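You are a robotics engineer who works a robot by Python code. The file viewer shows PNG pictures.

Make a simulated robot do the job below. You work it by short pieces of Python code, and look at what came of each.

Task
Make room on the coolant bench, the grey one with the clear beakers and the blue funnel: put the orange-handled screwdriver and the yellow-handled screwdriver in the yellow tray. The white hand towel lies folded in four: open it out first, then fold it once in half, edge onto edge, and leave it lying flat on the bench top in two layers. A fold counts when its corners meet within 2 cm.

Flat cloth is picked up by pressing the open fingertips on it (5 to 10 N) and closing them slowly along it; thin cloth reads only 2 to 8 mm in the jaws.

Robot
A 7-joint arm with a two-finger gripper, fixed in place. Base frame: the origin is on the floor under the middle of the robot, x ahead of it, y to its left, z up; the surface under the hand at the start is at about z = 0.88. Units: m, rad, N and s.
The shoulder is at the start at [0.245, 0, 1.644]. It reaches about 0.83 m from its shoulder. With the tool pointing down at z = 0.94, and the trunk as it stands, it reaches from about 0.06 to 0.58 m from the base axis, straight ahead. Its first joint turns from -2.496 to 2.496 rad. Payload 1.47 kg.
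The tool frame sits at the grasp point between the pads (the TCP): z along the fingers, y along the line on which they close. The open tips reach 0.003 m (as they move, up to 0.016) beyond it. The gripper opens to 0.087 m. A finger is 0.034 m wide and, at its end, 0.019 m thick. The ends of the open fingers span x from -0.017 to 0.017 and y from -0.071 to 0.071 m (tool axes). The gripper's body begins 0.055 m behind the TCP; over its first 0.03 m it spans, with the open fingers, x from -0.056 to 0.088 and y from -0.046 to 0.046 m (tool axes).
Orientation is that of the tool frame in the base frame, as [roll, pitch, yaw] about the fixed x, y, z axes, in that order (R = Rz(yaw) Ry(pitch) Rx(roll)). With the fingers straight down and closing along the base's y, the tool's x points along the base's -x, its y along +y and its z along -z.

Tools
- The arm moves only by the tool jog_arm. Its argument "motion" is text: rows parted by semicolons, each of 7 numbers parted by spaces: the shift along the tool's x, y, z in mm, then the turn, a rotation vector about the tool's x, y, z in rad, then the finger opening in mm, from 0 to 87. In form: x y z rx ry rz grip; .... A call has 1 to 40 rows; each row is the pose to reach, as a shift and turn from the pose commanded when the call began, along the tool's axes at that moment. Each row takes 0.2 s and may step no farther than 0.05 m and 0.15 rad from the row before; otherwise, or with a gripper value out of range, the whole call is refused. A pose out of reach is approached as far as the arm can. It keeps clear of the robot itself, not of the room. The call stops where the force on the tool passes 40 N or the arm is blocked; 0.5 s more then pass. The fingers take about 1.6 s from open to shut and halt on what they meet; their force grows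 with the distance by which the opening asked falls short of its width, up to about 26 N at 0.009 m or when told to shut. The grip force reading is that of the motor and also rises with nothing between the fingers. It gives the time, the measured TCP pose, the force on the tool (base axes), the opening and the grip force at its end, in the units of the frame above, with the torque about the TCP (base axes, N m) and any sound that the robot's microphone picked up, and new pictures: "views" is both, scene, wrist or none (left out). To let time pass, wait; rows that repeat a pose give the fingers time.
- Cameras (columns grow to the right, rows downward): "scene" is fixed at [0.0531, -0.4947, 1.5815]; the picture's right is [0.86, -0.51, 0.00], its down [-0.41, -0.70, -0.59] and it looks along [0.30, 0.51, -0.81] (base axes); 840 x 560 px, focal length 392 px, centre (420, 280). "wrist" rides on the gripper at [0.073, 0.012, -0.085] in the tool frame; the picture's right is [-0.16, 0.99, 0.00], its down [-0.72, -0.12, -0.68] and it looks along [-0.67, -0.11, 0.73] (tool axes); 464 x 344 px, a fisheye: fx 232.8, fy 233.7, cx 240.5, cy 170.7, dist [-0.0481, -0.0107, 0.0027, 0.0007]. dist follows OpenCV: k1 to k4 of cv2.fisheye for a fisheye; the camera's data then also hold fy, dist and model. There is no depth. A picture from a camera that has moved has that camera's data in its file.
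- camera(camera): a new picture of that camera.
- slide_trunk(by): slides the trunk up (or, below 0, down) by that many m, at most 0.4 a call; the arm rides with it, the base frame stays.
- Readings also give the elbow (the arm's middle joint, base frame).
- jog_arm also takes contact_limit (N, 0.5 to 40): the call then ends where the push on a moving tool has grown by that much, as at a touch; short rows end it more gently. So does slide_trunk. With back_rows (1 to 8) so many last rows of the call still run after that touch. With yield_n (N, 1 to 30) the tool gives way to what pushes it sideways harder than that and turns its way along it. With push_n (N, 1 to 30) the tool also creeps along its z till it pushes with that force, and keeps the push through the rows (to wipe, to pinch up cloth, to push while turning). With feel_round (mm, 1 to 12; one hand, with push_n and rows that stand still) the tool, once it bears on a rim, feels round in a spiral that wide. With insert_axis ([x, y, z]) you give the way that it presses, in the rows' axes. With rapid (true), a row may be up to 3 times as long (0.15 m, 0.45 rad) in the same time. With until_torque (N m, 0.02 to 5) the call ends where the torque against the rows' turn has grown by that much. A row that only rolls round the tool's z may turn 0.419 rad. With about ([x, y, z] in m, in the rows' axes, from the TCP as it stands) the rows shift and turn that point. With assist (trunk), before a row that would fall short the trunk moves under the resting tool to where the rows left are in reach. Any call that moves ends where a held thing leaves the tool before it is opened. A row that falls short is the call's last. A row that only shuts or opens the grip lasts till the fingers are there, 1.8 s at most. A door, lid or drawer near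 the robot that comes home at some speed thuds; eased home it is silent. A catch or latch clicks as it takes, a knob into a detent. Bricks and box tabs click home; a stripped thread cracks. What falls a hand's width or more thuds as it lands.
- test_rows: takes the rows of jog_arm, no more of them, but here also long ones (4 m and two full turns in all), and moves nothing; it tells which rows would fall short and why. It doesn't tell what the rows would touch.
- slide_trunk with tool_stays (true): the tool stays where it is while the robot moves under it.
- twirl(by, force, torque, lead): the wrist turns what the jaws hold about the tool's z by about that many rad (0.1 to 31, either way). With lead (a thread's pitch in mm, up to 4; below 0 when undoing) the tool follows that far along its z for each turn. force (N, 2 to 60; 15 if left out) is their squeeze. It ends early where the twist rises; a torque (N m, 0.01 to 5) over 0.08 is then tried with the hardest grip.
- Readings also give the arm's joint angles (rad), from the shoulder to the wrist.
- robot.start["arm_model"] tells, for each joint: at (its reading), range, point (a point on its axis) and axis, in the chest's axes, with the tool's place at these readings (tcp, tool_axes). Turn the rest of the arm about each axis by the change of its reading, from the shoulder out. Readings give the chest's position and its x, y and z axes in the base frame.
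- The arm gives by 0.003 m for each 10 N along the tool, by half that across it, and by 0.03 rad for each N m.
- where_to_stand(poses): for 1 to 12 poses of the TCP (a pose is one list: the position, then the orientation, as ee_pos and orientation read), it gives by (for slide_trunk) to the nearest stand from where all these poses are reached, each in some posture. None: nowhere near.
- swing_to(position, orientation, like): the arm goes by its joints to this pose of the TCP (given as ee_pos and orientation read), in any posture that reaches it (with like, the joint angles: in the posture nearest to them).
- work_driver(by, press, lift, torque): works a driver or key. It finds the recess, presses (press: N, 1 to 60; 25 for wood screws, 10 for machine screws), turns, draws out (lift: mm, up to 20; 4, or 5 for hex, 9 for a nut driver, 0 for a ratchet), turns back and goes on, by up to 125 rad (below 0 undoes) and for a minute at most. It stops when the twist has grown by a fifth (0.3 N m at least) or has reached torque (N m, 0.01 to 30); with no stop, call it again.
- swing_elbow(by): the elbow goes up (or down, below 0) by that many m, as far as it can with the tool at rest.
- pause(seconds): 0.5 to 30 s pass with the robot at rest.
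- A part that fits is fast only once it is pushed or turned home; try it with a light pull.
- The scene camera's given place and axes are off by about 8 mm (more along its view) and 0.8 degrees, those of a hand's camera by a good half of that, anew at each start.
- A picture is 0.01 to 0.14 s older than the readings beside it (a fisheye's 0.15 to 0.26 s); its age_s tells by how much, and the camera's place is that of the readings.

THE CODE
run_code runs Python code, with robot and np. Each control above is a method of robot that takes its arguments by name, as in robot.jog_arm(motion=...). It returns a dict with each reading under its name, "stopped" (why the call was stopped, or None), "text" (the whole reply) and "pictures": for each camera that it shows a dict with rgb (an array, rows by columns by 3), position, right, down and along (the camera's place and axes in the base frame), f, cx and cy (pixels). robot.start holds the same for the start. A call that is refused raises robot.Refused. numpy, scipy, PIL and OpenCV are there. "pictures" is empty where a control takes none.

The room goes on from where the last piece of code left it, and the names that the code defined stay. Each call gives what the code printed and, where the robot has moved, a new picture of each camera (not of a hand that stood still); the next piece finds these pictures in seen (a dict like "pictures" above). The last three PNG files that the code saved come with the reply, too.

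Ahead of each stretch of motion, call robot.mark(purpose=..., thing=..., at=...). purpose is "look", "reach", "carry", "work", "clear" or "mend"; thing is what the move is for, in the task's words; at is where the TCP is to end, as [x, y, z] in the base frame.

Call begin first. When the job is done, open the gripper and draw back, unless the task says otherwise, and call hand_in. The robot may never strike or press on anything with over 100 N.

Request:
begin()

```text
The code runs in /workdir/runs/start0.
time: 0.0
ee_pos: [0.2481, 0.301, 1.0794]
orientation: [-3.141, 0.0, 3.14]
wrist_force: [0.7, 0.4, 0.6]
ft_torque: [-0.02, 0.02, -0.02]
opening: 0.0867
gripper_force: 0.0
joint angles: [-1.599, 0.045, 0.063, 0.475, 0.14, -0.679, 1.644]
elbow: [0.2577, 0.1407, 1.2661]
trunk travel left (down, up): [-0.934, 0.306]
chest position: [-0.001, 0.0004, 1.5581]
chest axes: [[1.0, 0.0, 0.0], [0.0, 1.0, 0.0], [0.0, 0.0, 1.0]]
at 0 s; pictures: scene, wrist
```

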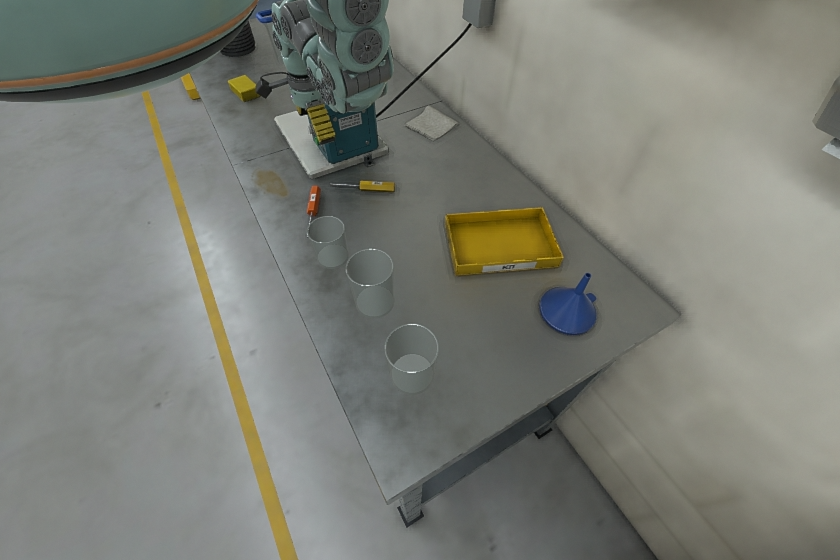

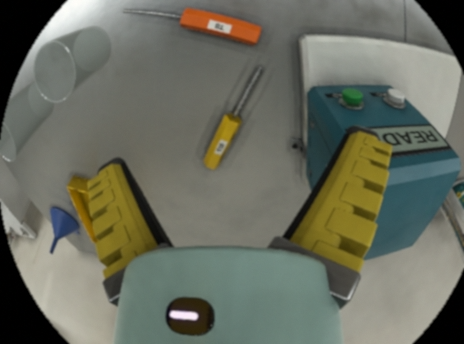

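```python
import numpy as np, cv2
from PIL import Image
s=robot.start
print({k:v for k,v in s.items() if k not in('pictures',)})
for n,p in s['pictures'].items():
    print(n,{k:v for k,v in p.items() if k!='rgb'})
im=s['pictures']['scene']['rgb']
Image.fromarray(im[60:300,220:520]).resize((1500,1200),Image.BICUBIC).save('a.png')
Image.fromarray(s['pictures']['wrist']['rgb']).resize((1392,1032),Image.BICUBIC).save('b.png')
Image.fromarray(im).resize((1680,1120),Image.BICUBIC).save('c.png')
```

```text
{'stopped': None, 'text': 'time: 0.0\nee_pos: [0.2481, 0.301, 1.0794]\norientation: [-3.141, 0.0, 3.14]\nwrist_force: [0.7, 0.4, 0.6]\nft_torque: [-0.02, 0.02, -0.02]\nopening: 0.0867\ngripper_force: 0.0\njoint angles: [-1.599, 0.045, 0.063, 0.475, 0.14, -0.679, 1.644]\nelbow: [0.2577, 0.1407, 1.2661]\ntrunk travel left (down, up): [-0.934, 0.306]\nchest position: [-0.001, 0.0004, 1.5581]\nchest axes: [[1.0, 0.0, 0.0], [0.0, 1.0, 0.0], [0.0, 0.0, 1.0]]', 'time': 0.0, 'ee_pos': [0.2481, 0.301, 1.0794], 'orientation': [-3.141, 0.0, 3.14], 'wrist_force': [0.7, 0.4, 0.6], 'ft_torque': [-0.02, 0.02, -0.02], 'opening': 0.0867, 'gripper_force': 0.0, 'joint angles': [-1.599, 0.045, 0.063, 0.475, 0.14, -0.679, 1.644], 'elbow': [0.2577, 0.1407, 1.2661], 'trunk travel left (down, up)': [-0.934, 0.306], 'chest position': [-0.001, 0.0004, 1.5581], 'chest axes': [[1.0, 0.0, 0.0], [0.0, 1.0, 0.0], [0.0, 0.0, 1.0]], 'arm_model': {'at': [-1.59872, 0.04555, 0.06301, 0.47543, 0.1398, -0.67858, 1.64462], 'range': [[-2.46091, 2.46091], [-0.41888, 0.64577], [-0.62832, 0.62832], [-0.29671, 0.64577], [-2.86234, 2.86234], [-0.68068, 0.68068], [-3.00197, 3.00197]], 'point': [[0.245, 0.0, 0.085], [0.2448, 0.0064, -0.0937], [0.2474, 0.0193, -0.1867], [0.2594, 0.1415, -0.2929], [0.2563, 0.1833, -0.2718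], [0.2476, 0.3015, -0.2967], [0.2476, 0.3015, -0.3567]], 'axis': [[0.0, 0.0, -1.0], [2.9988, 0.084, 0.0], [0.0555, -1.9806, -0.2724], [3.9686, 0.0426, 0.4982], [-0.0659, 0.8914, 0.4484], [2.9918, 0.2211, -0.0001], [0.0, -0.0001, -1.0]], 'slides': [False, False, False, False, False, False, False], 'tcp': [0.2476, 0.3014, -0.4791], 'tool_axes': [[-1.0, 0.0001, 0.0], [0.0001, 1.0, -0.0001], [0.0, -0.0001, -1.0]]}}
scene {'position': array([ 0.0531, -0.4947,  1.5815]), 'right': array([ 0.862 , -0.5069,  0.    ]), 'down': array([-0.4101, -0.6974, -0.5878]), 'along': array([ 0.298 ,  0.5067, -0.809 ]), 'f': 392.5, 'cx': 420.0, 'cy': 280.0, 'age_s': 0.086}
wrist {'position': array([0.1753, 0.3133, 1.1619]), 'right': array([ 1.572e-01,  9.875e-01, -9.000e-04]), 'down': array([ 0.7243, -0.1147,  0.6799]), 'along': array([ 0.6713, -0.1076, -0.7333]), 'f': 232.8, 'cx': 240.5, 'cy': 170.7, 'fy': 233.7, 'dist': array([-0.0481, -0.0107,  0.0027,  0.0007]), 'model': 'fisheye', 'age_s': 0.216}
at 0 s; pictures: a.png, b.png, c.png
```

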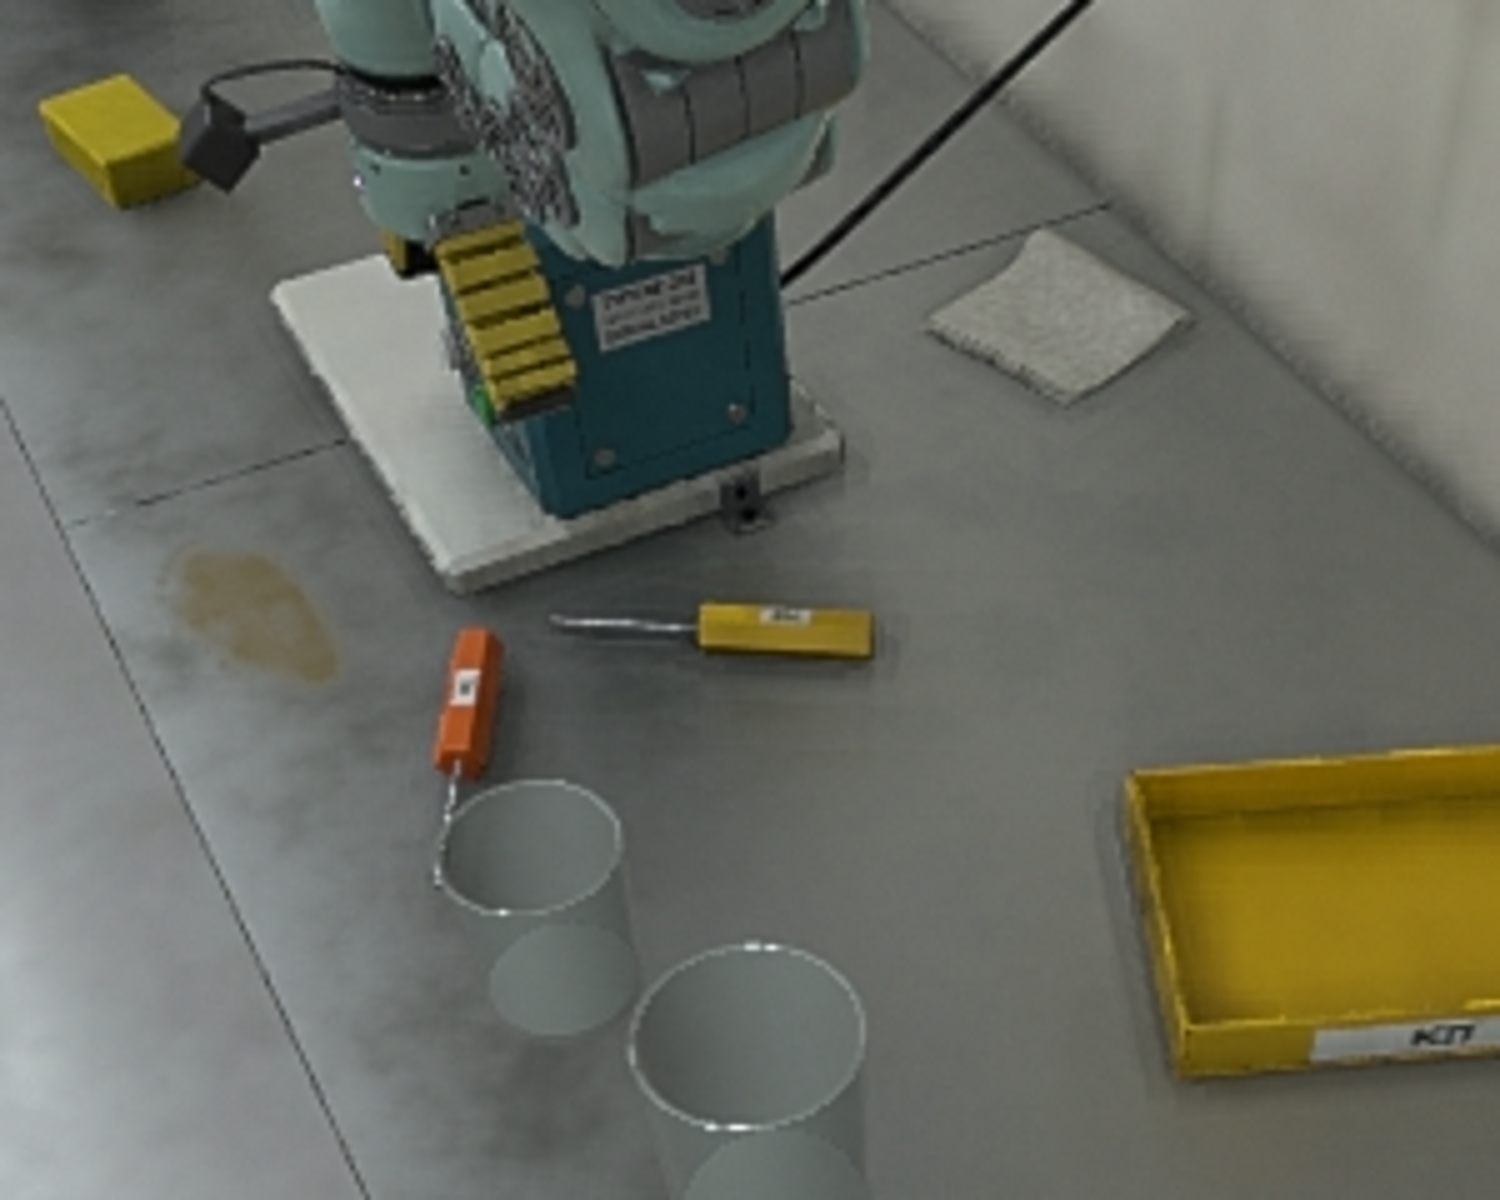

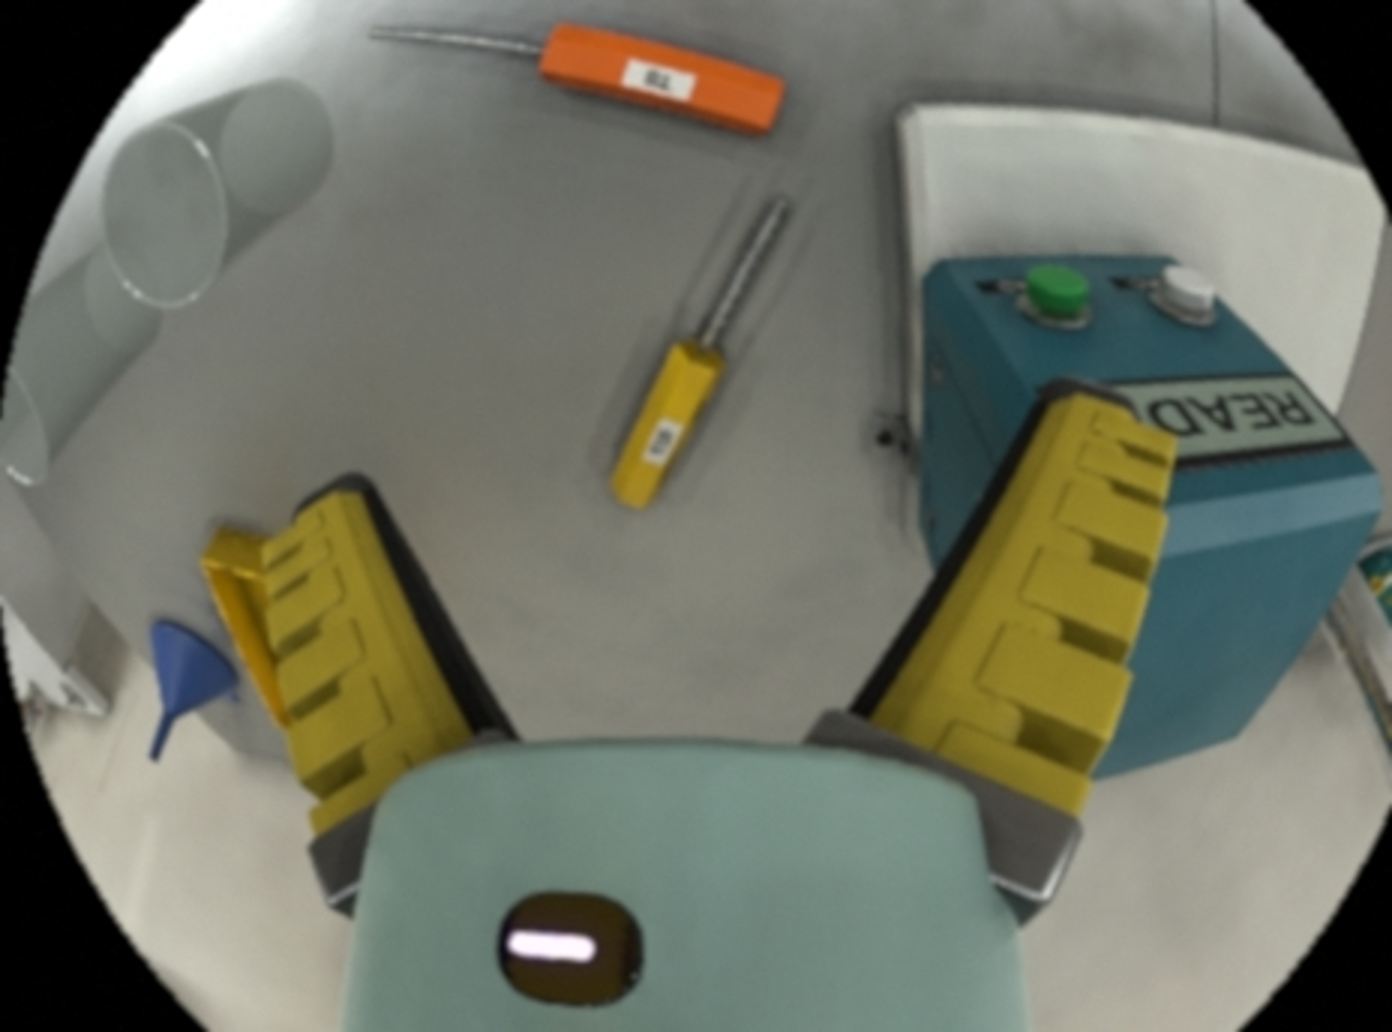

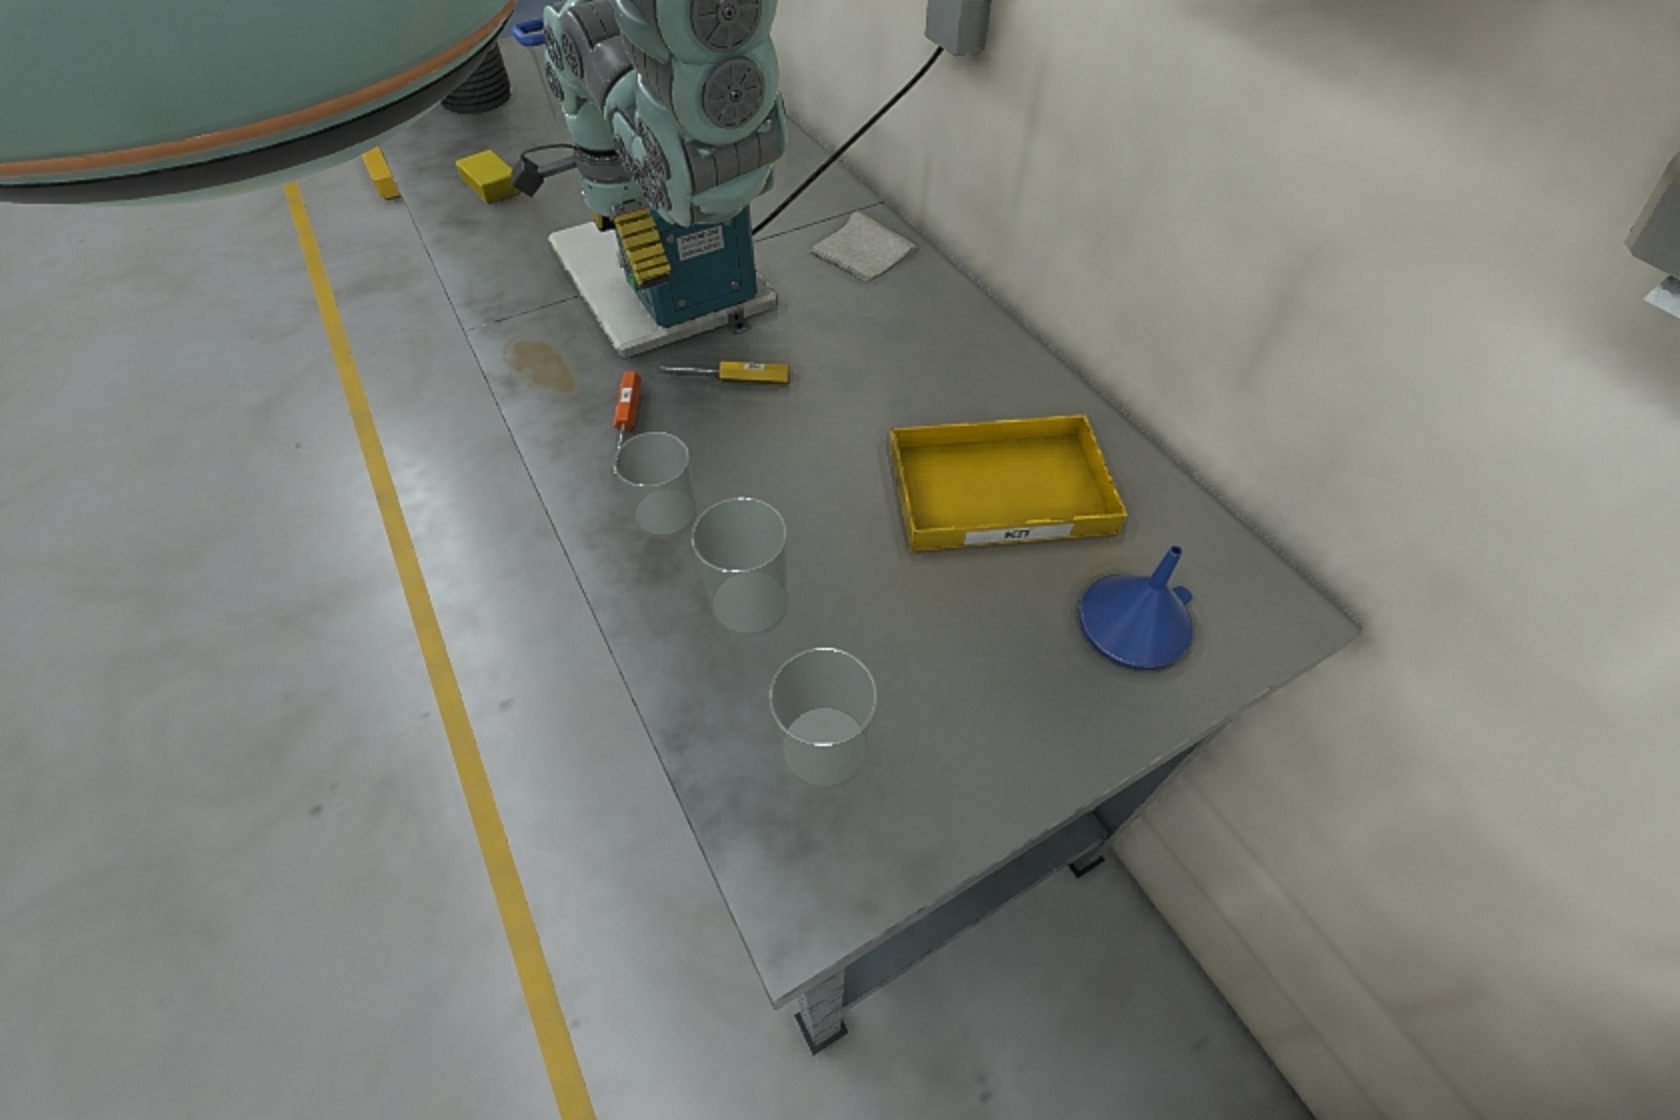

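```python
from scipy.spatial.transform import Rotation as Rot
def ray(p,u,v):
    if p.get('model')=='fisheye':
        K=np.array([[p['f'],0,p['cx']],[0,p['fy'],p['cy']],[0,0,1.]])
        x=(u-p['cx'])/p['f']; y=(v-p['cy'])/p['fy']; td=np.hypot(x,y); k=p['dist']; t=td
        for _ in range(30):
            f=t*(1+k[0]*t**2+k[1]*t**4+k[2]*t**6+k[3]*t**8)-td
            df=1+3*k[0]*t**2+5*k[1]*t**4+7*k[2]*t**6+9*k[3]*t**8
            t-=f/df
        d=np.array([np.sin(t)*x/max(td,1e-9),np.sin(t)*y/max(td,1e-9),np.cos(t)])
    else:
        d=np.array([(u-p['cx'])/p['f'],(v-p['cy'])/p['f'],1.])
    w=d[0]*np.array(p['right'])+d[1]*np.array(p['down'])+d[2]*np.array(p['along'])
    return w/np.linalg.norm(w)
def bp(p,u,v,z=0.88):
    w=ray(p,u,v); o=np.array(p['position']); return o+w*(z-o[2])/w[2]
def proj(p,P):
    P=np.asarray(P,float); d=P-np.array(p['position'])
    x=d@np.array(p['right']); y=d@np.array(p['down']); z=d@np.array(p['along'])
    if p.get('model')=='fisheye':
        r=np.hypot(x,y); t=np.arctan2(r,z); k=p['dist']
        td=t*(1+k[0]*t**2+k[1]*t**4+k[2]*t**6+k[3]*t**8)
        return np.stack([p['cx']+p['f']*td*x/np.maximum(r,1e-9),p['cy']+p['fy']*td*y/np.maximum(r,1e-9)],-1)
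    return np.stack([p['cx']+p['f']*x/z,p['cy']+p['f']*y/z],-1)
def tri(pairs):
    A=np.zeros((3,3));b=np.zeros(3)
    for p,u,v in pairs:
        w=ray(p,u,v);M=np.eye(3)-np.outer(w,w);A+=M;b+=M@np.array(p['position'])
    X=np.linalg.solve(A,b)
    return X,[np.round(proj(p,X)-[u,v],1) for p,u,v in pairs]
def ortho(p,x0,x1,y0,y1,z=0.88,res=0.001,grid=0.05,name=None,gain=None):
    # picture: up = +x, left = +y
    xs=np.arange(x1,x0,-res); ys=np.arange(y1,y0,-res)
    X,Y=np.meshgrid(xs,ys,indexing='ij')
    uv=proj(p,np.stack([X,Y,np.full_like(X,z)],-1)).astype(np.float32)
    o=cv2.remap(np.ascontiguousarray(p['rgb']),uv[...,0],uv[...,1],cv2.INTER_CUBIC)
    if gain: o=np.clip((o.astype(float)-gain[0])*255/(gain[1]-gain[0]),0,255).astype(np.uint8)
    if grid:
        ov=o.copy()
        for x in np.arange(np.ceil(x0/grid)*grid,x1,grid):
            r=int(round((x1-x)/res)); cv2.line(ov,(0,r),(o.shape[1],r),(0,255,255),1); cv2.putText(o,'%.2f'%x,(2,r-2),0,0.45,(255,0,0),1);cv2.putText(ov,'%.2f'%x,(2,r-2),0,0.45,(255,0,0),1)
        for y in np.arange(np.ceil(y0/grid)*grid,y1,grid):
            c=int(round((y1-y)/res)); cv2.line(ov,(c,0),(c,o.shape[0]),(0,255,255),1); cv2.putText(o,'%.2f'%y,(c+2,12),0,0.45,(255,0,0),1);cv2.putText(ov,'%.2f'%y,(c+2,12),0,0.45,(255,0,0),1)
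        o=cv2.addWeighted(o,0.75,ov,0.25,0)
    if name: Image.fromarray(o).save(name)
    return o
S0=s['pictures']['scene'];W0=s['pictures']['wrist']
ortho(S0,0.0,0.9,-0.55,0.8,name='a.png')
ortho(W0,0.05,0.55,0.0,0.6,res=0.0006,name='b.png')
def sc(u,v): return (220+(u+.5)/5-.5,60+(v+.5)/5-.5)
def wc(u,v): return ((u+.5)/3-.5,(v+.5)/3-.5)
for n,a,b in [('ytip',(552,621),(783,203)),('yneck',(698,629),(706,345)),('ylabel',(786,615),(662,441)),('olabel',(465,687),(659,79)),('otip',(437,882),(372,33)),('oneck',(457,765),(543,50)),('bolt',(743,513),(886,436)),('plate',(455,575),(908,108))]:
    print(n,tri([(S0,*sc(*a)),(W0,*wc(*b))]))
for a in [(927,327),(1040,230),(1194,320),(1066,405)]: print(bp(S0,*sc(*a)))
```

```text
ytip (array([0.2600515 , 0.3234497 , 0.89620642]), [array([-0., -0.]), array([-0.,  0.])])
yneck (array([0.32358536, 0.28241922, 0.89231108]), [array([-0.3,  0.4]), array([0.2, 1. ])])
ylabel (array([0.36308856, 0.25513849, 0.90471265]), [array([-0.2,  0.3]), array([0.2, 0.8])])
olabel (array([0.20008161, 0.28647924, 0.90691126]), [array([ 0.1, -0.1]), array([-0. , -0.3])])
otip (array([0.14328302, 0.17915594, 0.89595527]), [array([ 0.8, -0.2]), array([-0.1, -1.3])])
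oneck (array([0.17822736, 0.24591402, 0.89795836]), [array([ 0.2, -0.1]), array([-0. , -0.4])])
bolt (array([0.38849259, 0.36181679, 0.88847956]), [array([-0.2,  0.4]), array([0.2, 0.8])])
plate (array([0.22523858, 0.37446185, 0.90363982]), [array([-0.9,  0.4]), array([0.1, 2.1])])
[0.57235596 0.47992518 0.88      ]
[0.68940727 0.53837834 0.88      ]
[0.71916706 0.4023475  0.88      ]
[0.60445012 0.36763696 0.88      ]
at 0 s; pictures: a.png, b.png
```

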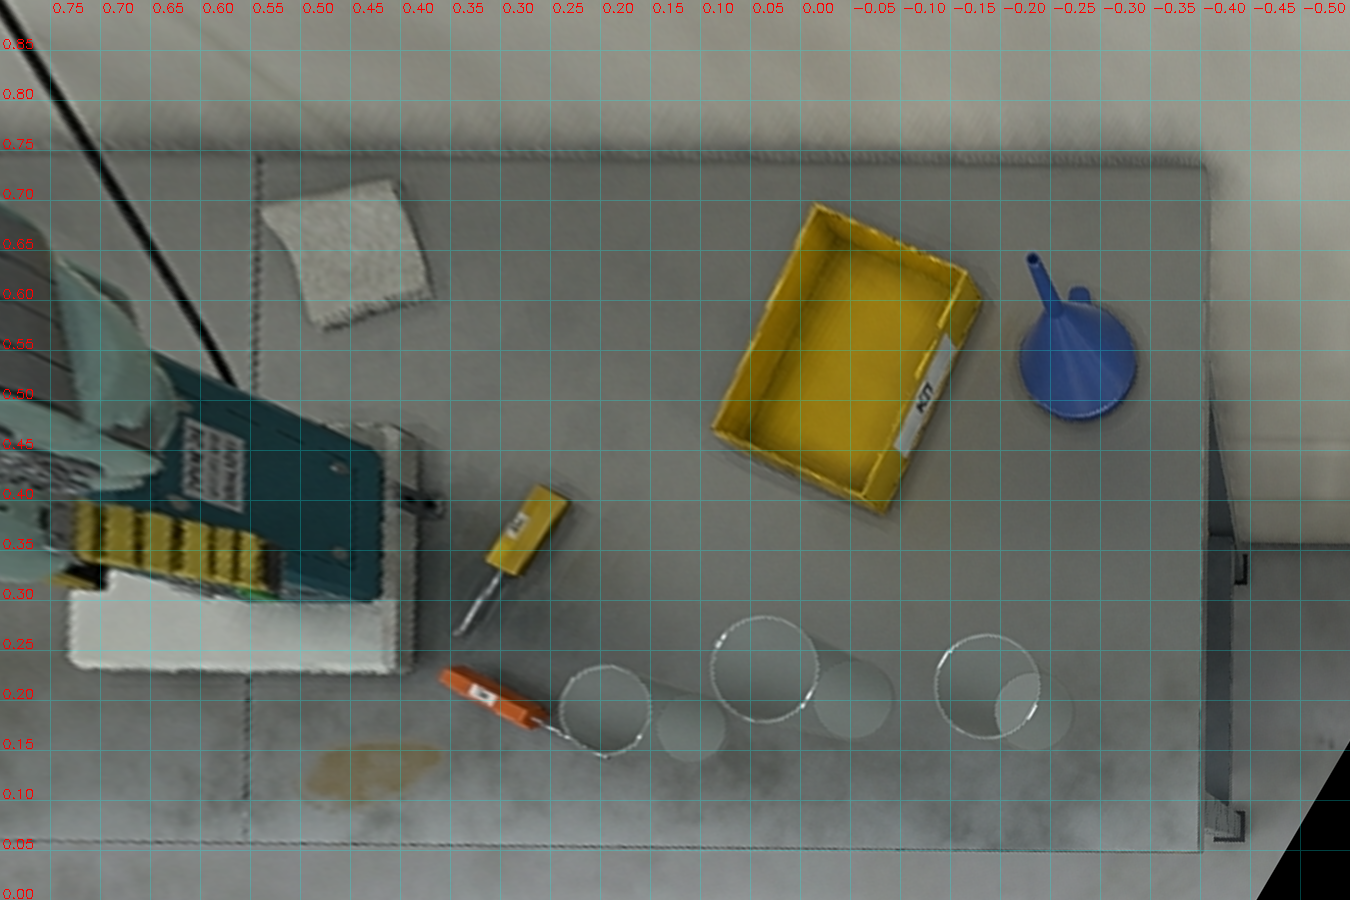

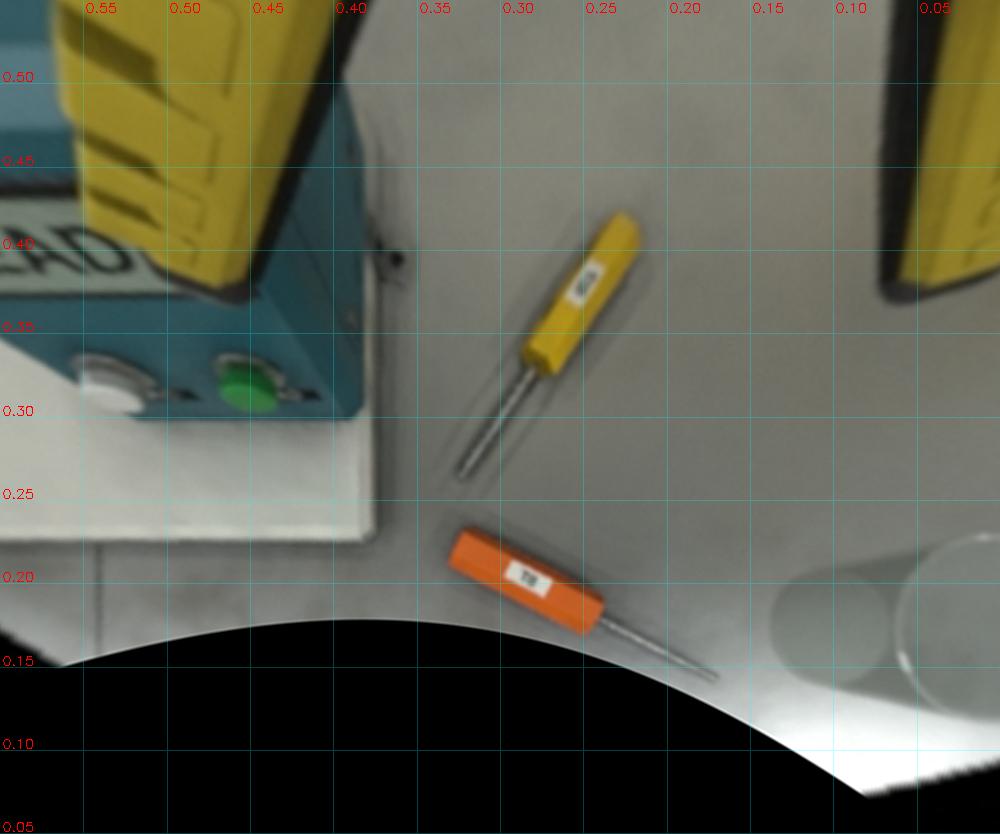

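```python
def Rdown(yaw_deg,tilt_deg=0,tilt_dir=None):
    # yaw 0: start orientation; fingers lean by tilt toward tilt_dir (default: the way the camera looks)
    R=Rot.from_euler('z',yaw_deg,degrees=True)*Rot.from_matrix(np.diag([-1.,1,-1]))
    if tilt_deg:
        a=np.radians(yaw_deg if tilt_dir is None else tilt_dir)
        ax=np.array([np.sin(a),-np.cos(a),0])
        R=Rot.from_rotvec(ax*np.radians(tilt_deg))*R
    return R
print(Rdown(0,30).as_matrix())
def pose(p,R): return list(map(float,p))+list(map(float,R.as_euler('xyz')))
def wts(*ps):
    try:
        r=robot.where_to_stand(poses=[pose(p,R) for p,R in ps]); return r['text']
    except robot.Refused as e: return 'REF '+str(e)
print(wts(([0.2,0.286,0.893],Rdown(62))))
print(wts(([0.36,0.255,0.893],Rdown(-33))))
print(wts(([0.56,-0.04,0.90],Rdown(-24))))
for P in [(0.645,0.445),(0.60,0.39),(0.585,0.47),(0.69,0.52),(0.70,0.41),(0.65,0.2),(0.7,0.2),(0.6,0.3)]:
    for t in (0,15,30,45):
        a=np.degrees(np.arctan2(P[1],P[0]-0.245))
        print(P,t,wts(([*P,0.885],Rdown(a,t))))
ims=[robot.camera(camera='scene')['pictures']['scene']['rgb'].astype(float) for _ in range(12)]
A=np.mean(ims,0)
Image.fromarray(np.clip((A[95:150,395:470]-60)*2,0,255).astype(np.uint8)).resize((1500,1100),Image.LANCZOS).save('a.png')
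```

```text
[[-0.8660254  0.         0.5      ]
 [ 0.         1.         0.       ]
 [-0.5        0.        -0.8660254]]
by: -0.2
by: -0.2
by: -0.2
(0.645, 0.445) 0 by: None
(0.645, 0.445) 15 by: None
(0.645, 0.445) 30 by: -0.5
(0.645, 0.445) 45 by: -0.4
(0.6, 0.39) 0 by: None
(0.6, 0.39) 15 by: -0.4
(0.6, 0.39) 30 by: -0.4
(0.6, 0.39) 45 by: -0.3
(0.585, 0.47) 0 by: None
(0.585, 0.47) 15 by: None
(0.585, 0.47) 30 by: -0.5
(0.585, 0.47) 45 by: -0.4
(0.69, 0.52) 0 by: None
(0.69, 0.52) 15 by: None
(0.69, 0.52) 30 by: None
(0.69, 0.52) 45 by: None
(0.7, 0.41) 0 by: None
(0.7, 0.41) 15 by: None
(0.7, 0.41) 30 by: -0.5
(0.7, 0.41) 45 by: -0.5
(0.65, 0.2) 0 by: -0.4
(0.65, 0.2) 15 by: -0.3
(0.65, 0.2) 30 by: -0.3
(0.65, 0.2) 45 by: -0.3
(0.7, 0.2) 0 by: -0.5
(0.7, 0.2) 15 by: -0.4
(0.7, 0.2) 30 by: -0.3
(0.7, 0.2) 45 by: -0.3
(0.6, 0.3) 0 by: -0.4
(0.6, 0.3) 15 by: -0.3
(0.6, 0.3) 30 by: -0.3
(0.6, 0.3) 45 by: -0.3
at 0 s; pictures: scene, wrist, a.png
```

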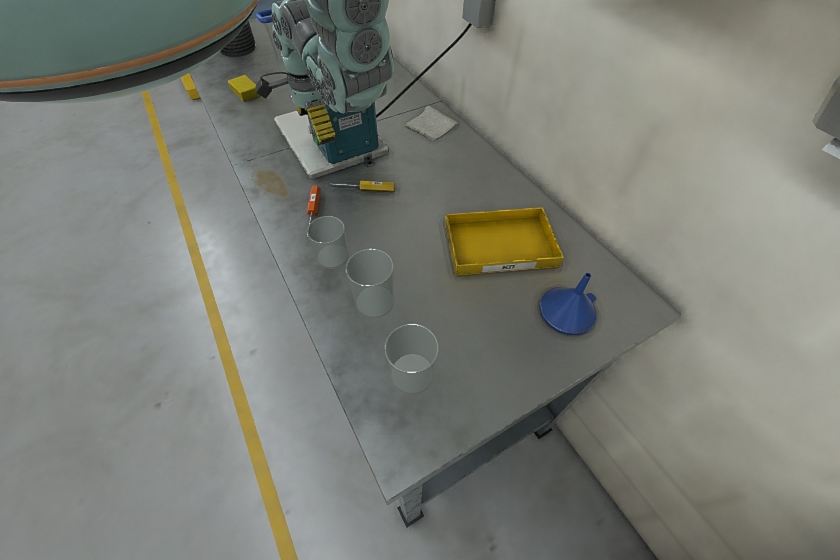

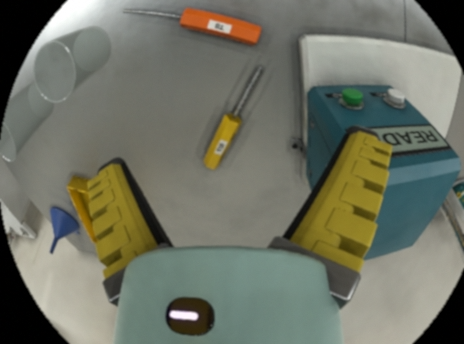

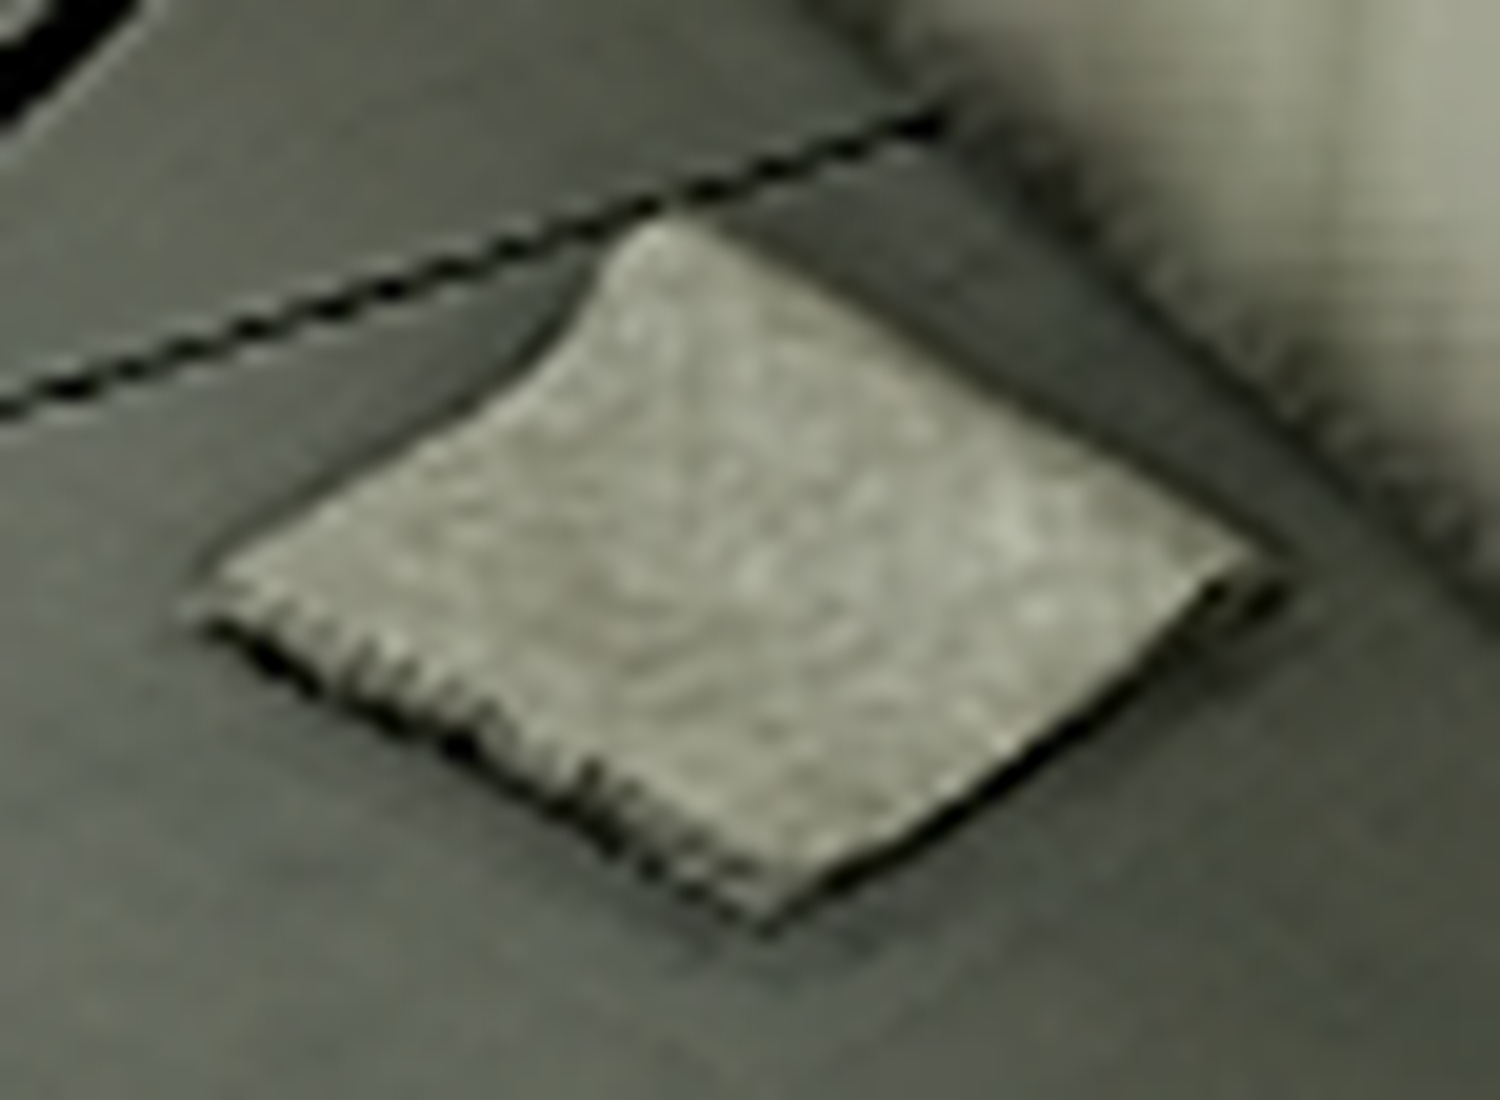

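```python
cur={'p':np.array(s['ee_pos']),'R':Rot.from_euler('xyz',s['orientation']),'g':87.0,'r':s}
def rowstr(wps,p0=None,R0=None):
    p0=cur['p'] if p0 is None else p0; R0=cur['R'] if R0 is None else R0
    out=[]
    for p,R,g in wps:
        d=R0.inv().apply(np.array(p)-p0)*1000; rv=(R0.inv()*R).as_rotvec()
        out.append('%.2f %.2f %.2f %.4f %.4f %.4f %.1f'%(*d,*rv,g))
    return '; '.join(out)
def test(wps):
    try: return robot.test_rows(motion=rowstr(wps))['text']
    except robot.Refused as e: return 'REF '+str(e)
print(test([([0.2,0.286,1.079],Rdown(62),50)]))
for z in (1.05,1.0,0.95,0.9):
    print(z,test([([0.2,0.286,1.079],Rdown(62),50),([0.2,0.286,z],Rdown(62),50)]))
am=s['arm_model']; ch=np.array(s['chest position'])
im=cv2.resize(S0['rgb'],None,fx=3,fy=3,interpolation=cv2.INTER_CUBIC)
for i,P in enumerate(am['point']+[am['tcp']]):
    uv=proj(S0,np.array(P)+ch); print(i,np.array(P)+ch,uv)
    cv2.circle(im,tuple(int(c*3+1) for c in uv),5,(255,0,0),-1)
Image.fromarray(im[:600,600:1400]).resize((1600,1200)).save('a.png')
```

```text
every row is in reach
1.05 every row is in reach
1.0 every row is in reach
0.95 every row is in reach
0.9 every row is in reach
0 [2.4400e-01 4.0000e-04 1.6431e+00] [ 288.50205288 -419.68478784]
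1 [0.2438 0.0068 1.4644] [333.08981129 -67.45981722]
2 [0.2464 0.0197 1.3714] [344.32938168  27.14644843]
3 [0.2584 0.1419 1.2652] [330.57872768  69.99134568]
4 [0.2553 0.1837 1.2863] [316.45284834  46.43606108]
5 [0.2466 0.3019 1.2614] [290.8491728   36.54835995]
6 [0.2466 0.3019 1.2014] [299.00340279  69.92478455]
7 [0.2466 0.3018 1.079 ] [312.82620519 126.45783374]
at 0 s; pictures: scene, wrist, a.png
```

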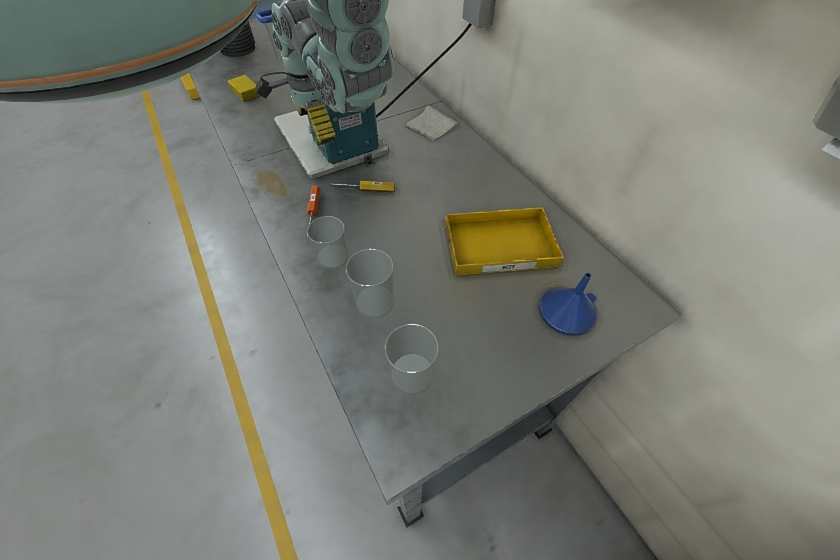

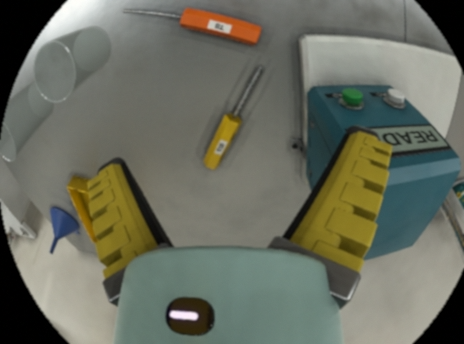

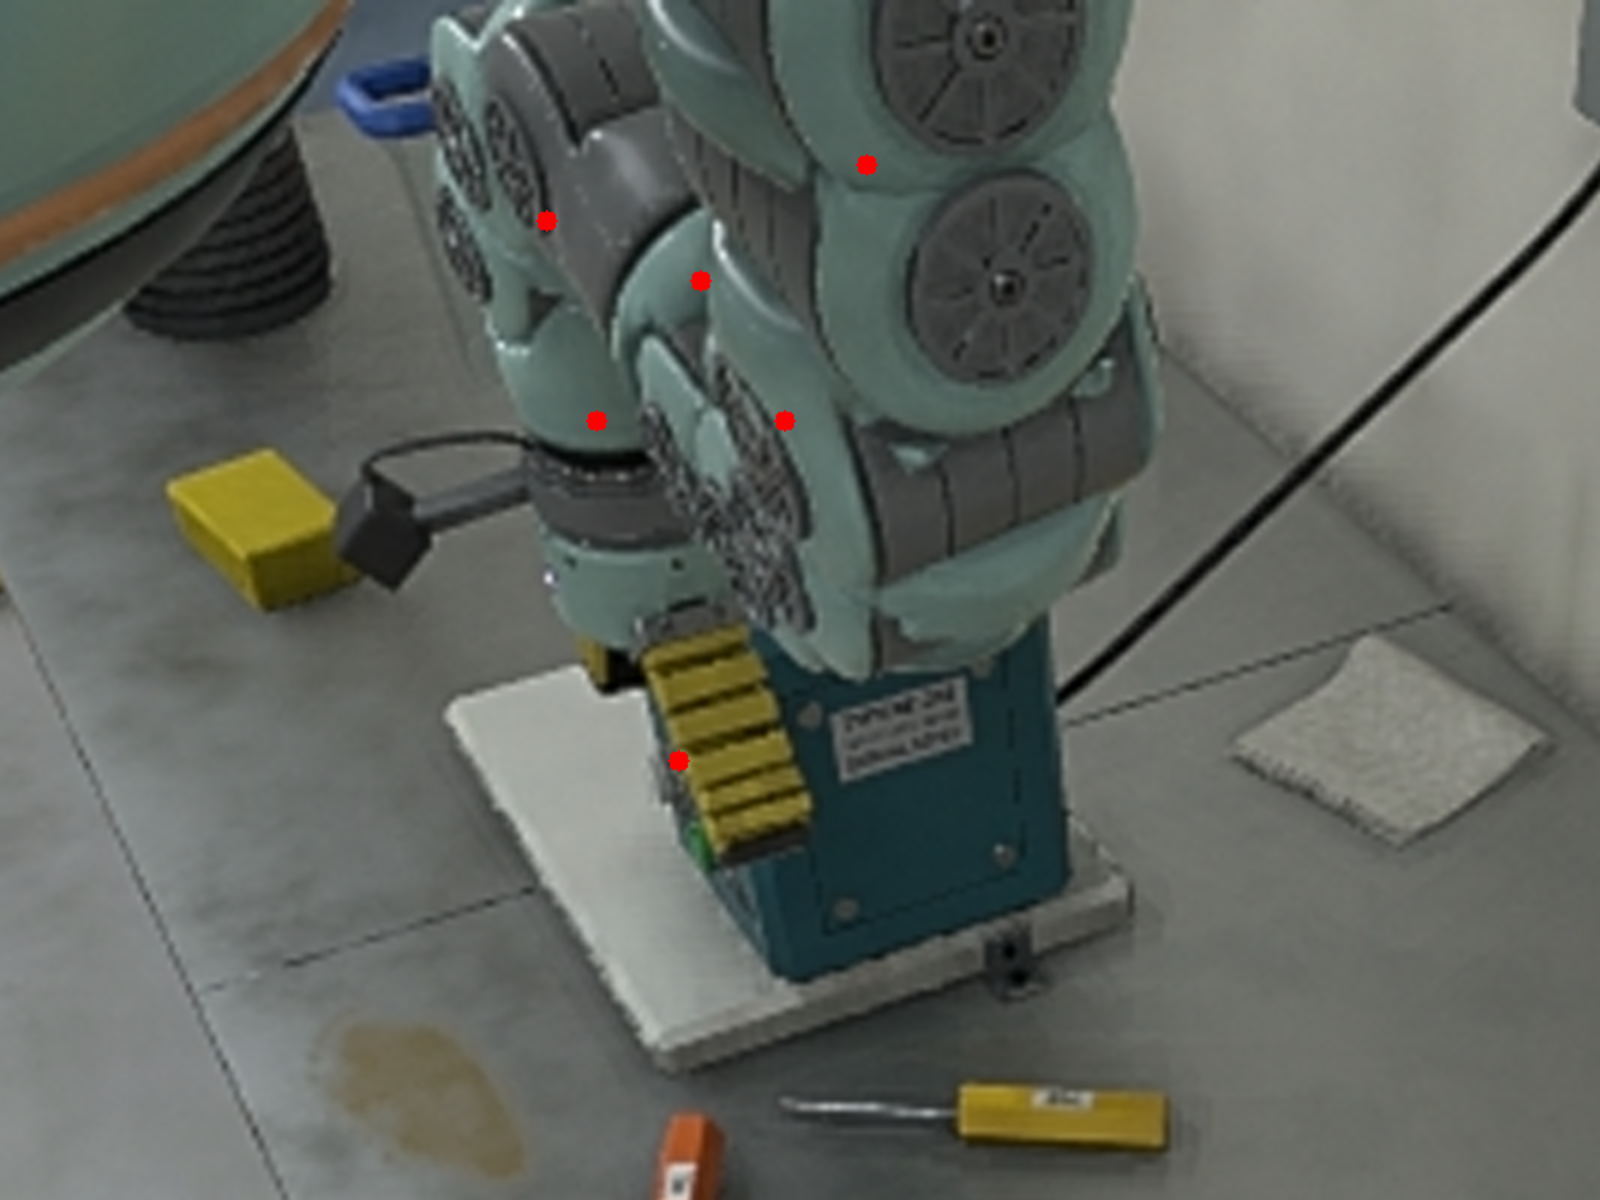

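```python
def ok(p,R,dz):
    t=test([(np.array(p)+[0,0,-dz],R,50)])
    return t.startswith('every')
for nm,p,R in [('or',[0.2,0.286,0.888],Rdown(62)),('ye',[0.36,0.255,0.888],Rdown(-33)),('tray',[0.58,-0.04,0.895],Rdown(-24)),('trayhi',[0.58,-0.04,1.0],Rdown(-24)),
   ('t0',[0.61,0.385,0.88],Rdown(45,0)),('t10',[0.61,0.385,0.88],Rdown(45,10)),('t20',[0.61,0.385,0.88],Rdown(45,20)),('t30',[0.61,0.385,0.88],Rdown(45,30)),('t40',[0.61,0.385,0.88],Rdown(45,40)),
   ('w',[0.62,0.3,0.88],Rdown(0,0)),('w',[0.55,0.3,0.88],Rdown(0,0)),('w',[0.5,0.25,0.88],Rdown(0,0)),('w',[0.65,0.15,0.88],Rdown(0,0))]:
    print(nm,p,[dz for dz in (0,-0.05,-0.1,-0.15,-0.2,-0.25,-0.3,-0.35,-0.4,-0.45) if ok(p,R,dz)])
Image.fromarray(A[195:290,430:580].astype(np.uint8)).resize((1500,950),Image.BICUBIC).save('a.png')
```

```text
or [0.2, 0.286, 0.888] [-0.05, -0.1, -0.15, -0.2, -0.25, -0.3]
ye [0.36, 0.255, 0.888] [-0.05, -0.1, -0.15, -0.2, -0.25, -0.3]
tray [0.58, -0.04, 0.895] [-0.05, -0.1, -0.15, -0.2, -0.25, -0.3]
trayhi [0.58, -0.04, 1.0] [0, -0.05, -0.1, -0.15, -0.2]
t0 [0.61, 0.385, 0.88] []
t10 [0.61, 0.385, 0.88] [-0.35, -0.4, -0.45]
t20 [0.61, 0.385, 0.88] [-0.25, -0.3, -0.35, -0.4, -0.45]
t30 [0.61, 0.385, 0.88] [-0.2, -0.25, -0.3, -0.35, -0.4, -0.45]
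t40 [0.61, 0.385, 0.88] [-0.2, -0.25, -0.3, -0.35, -0.4, -0.45]
w [0.62, 0.3, 0.88] [-0.3, -0.35, -0.4]
w [0.55, 0.3, 0.88] [-0.2, -0.25, -0.3, -0.35]
w [0.5, 0.25, 0.88] [-0.1, -0.15, -0.2, -0.25, -0.3]
w [0.65, 0.15, 0.88] [-0.2, -0.25, -0.3, -0.35]
at 0 s; pictures: scene, wrist, a.png
```

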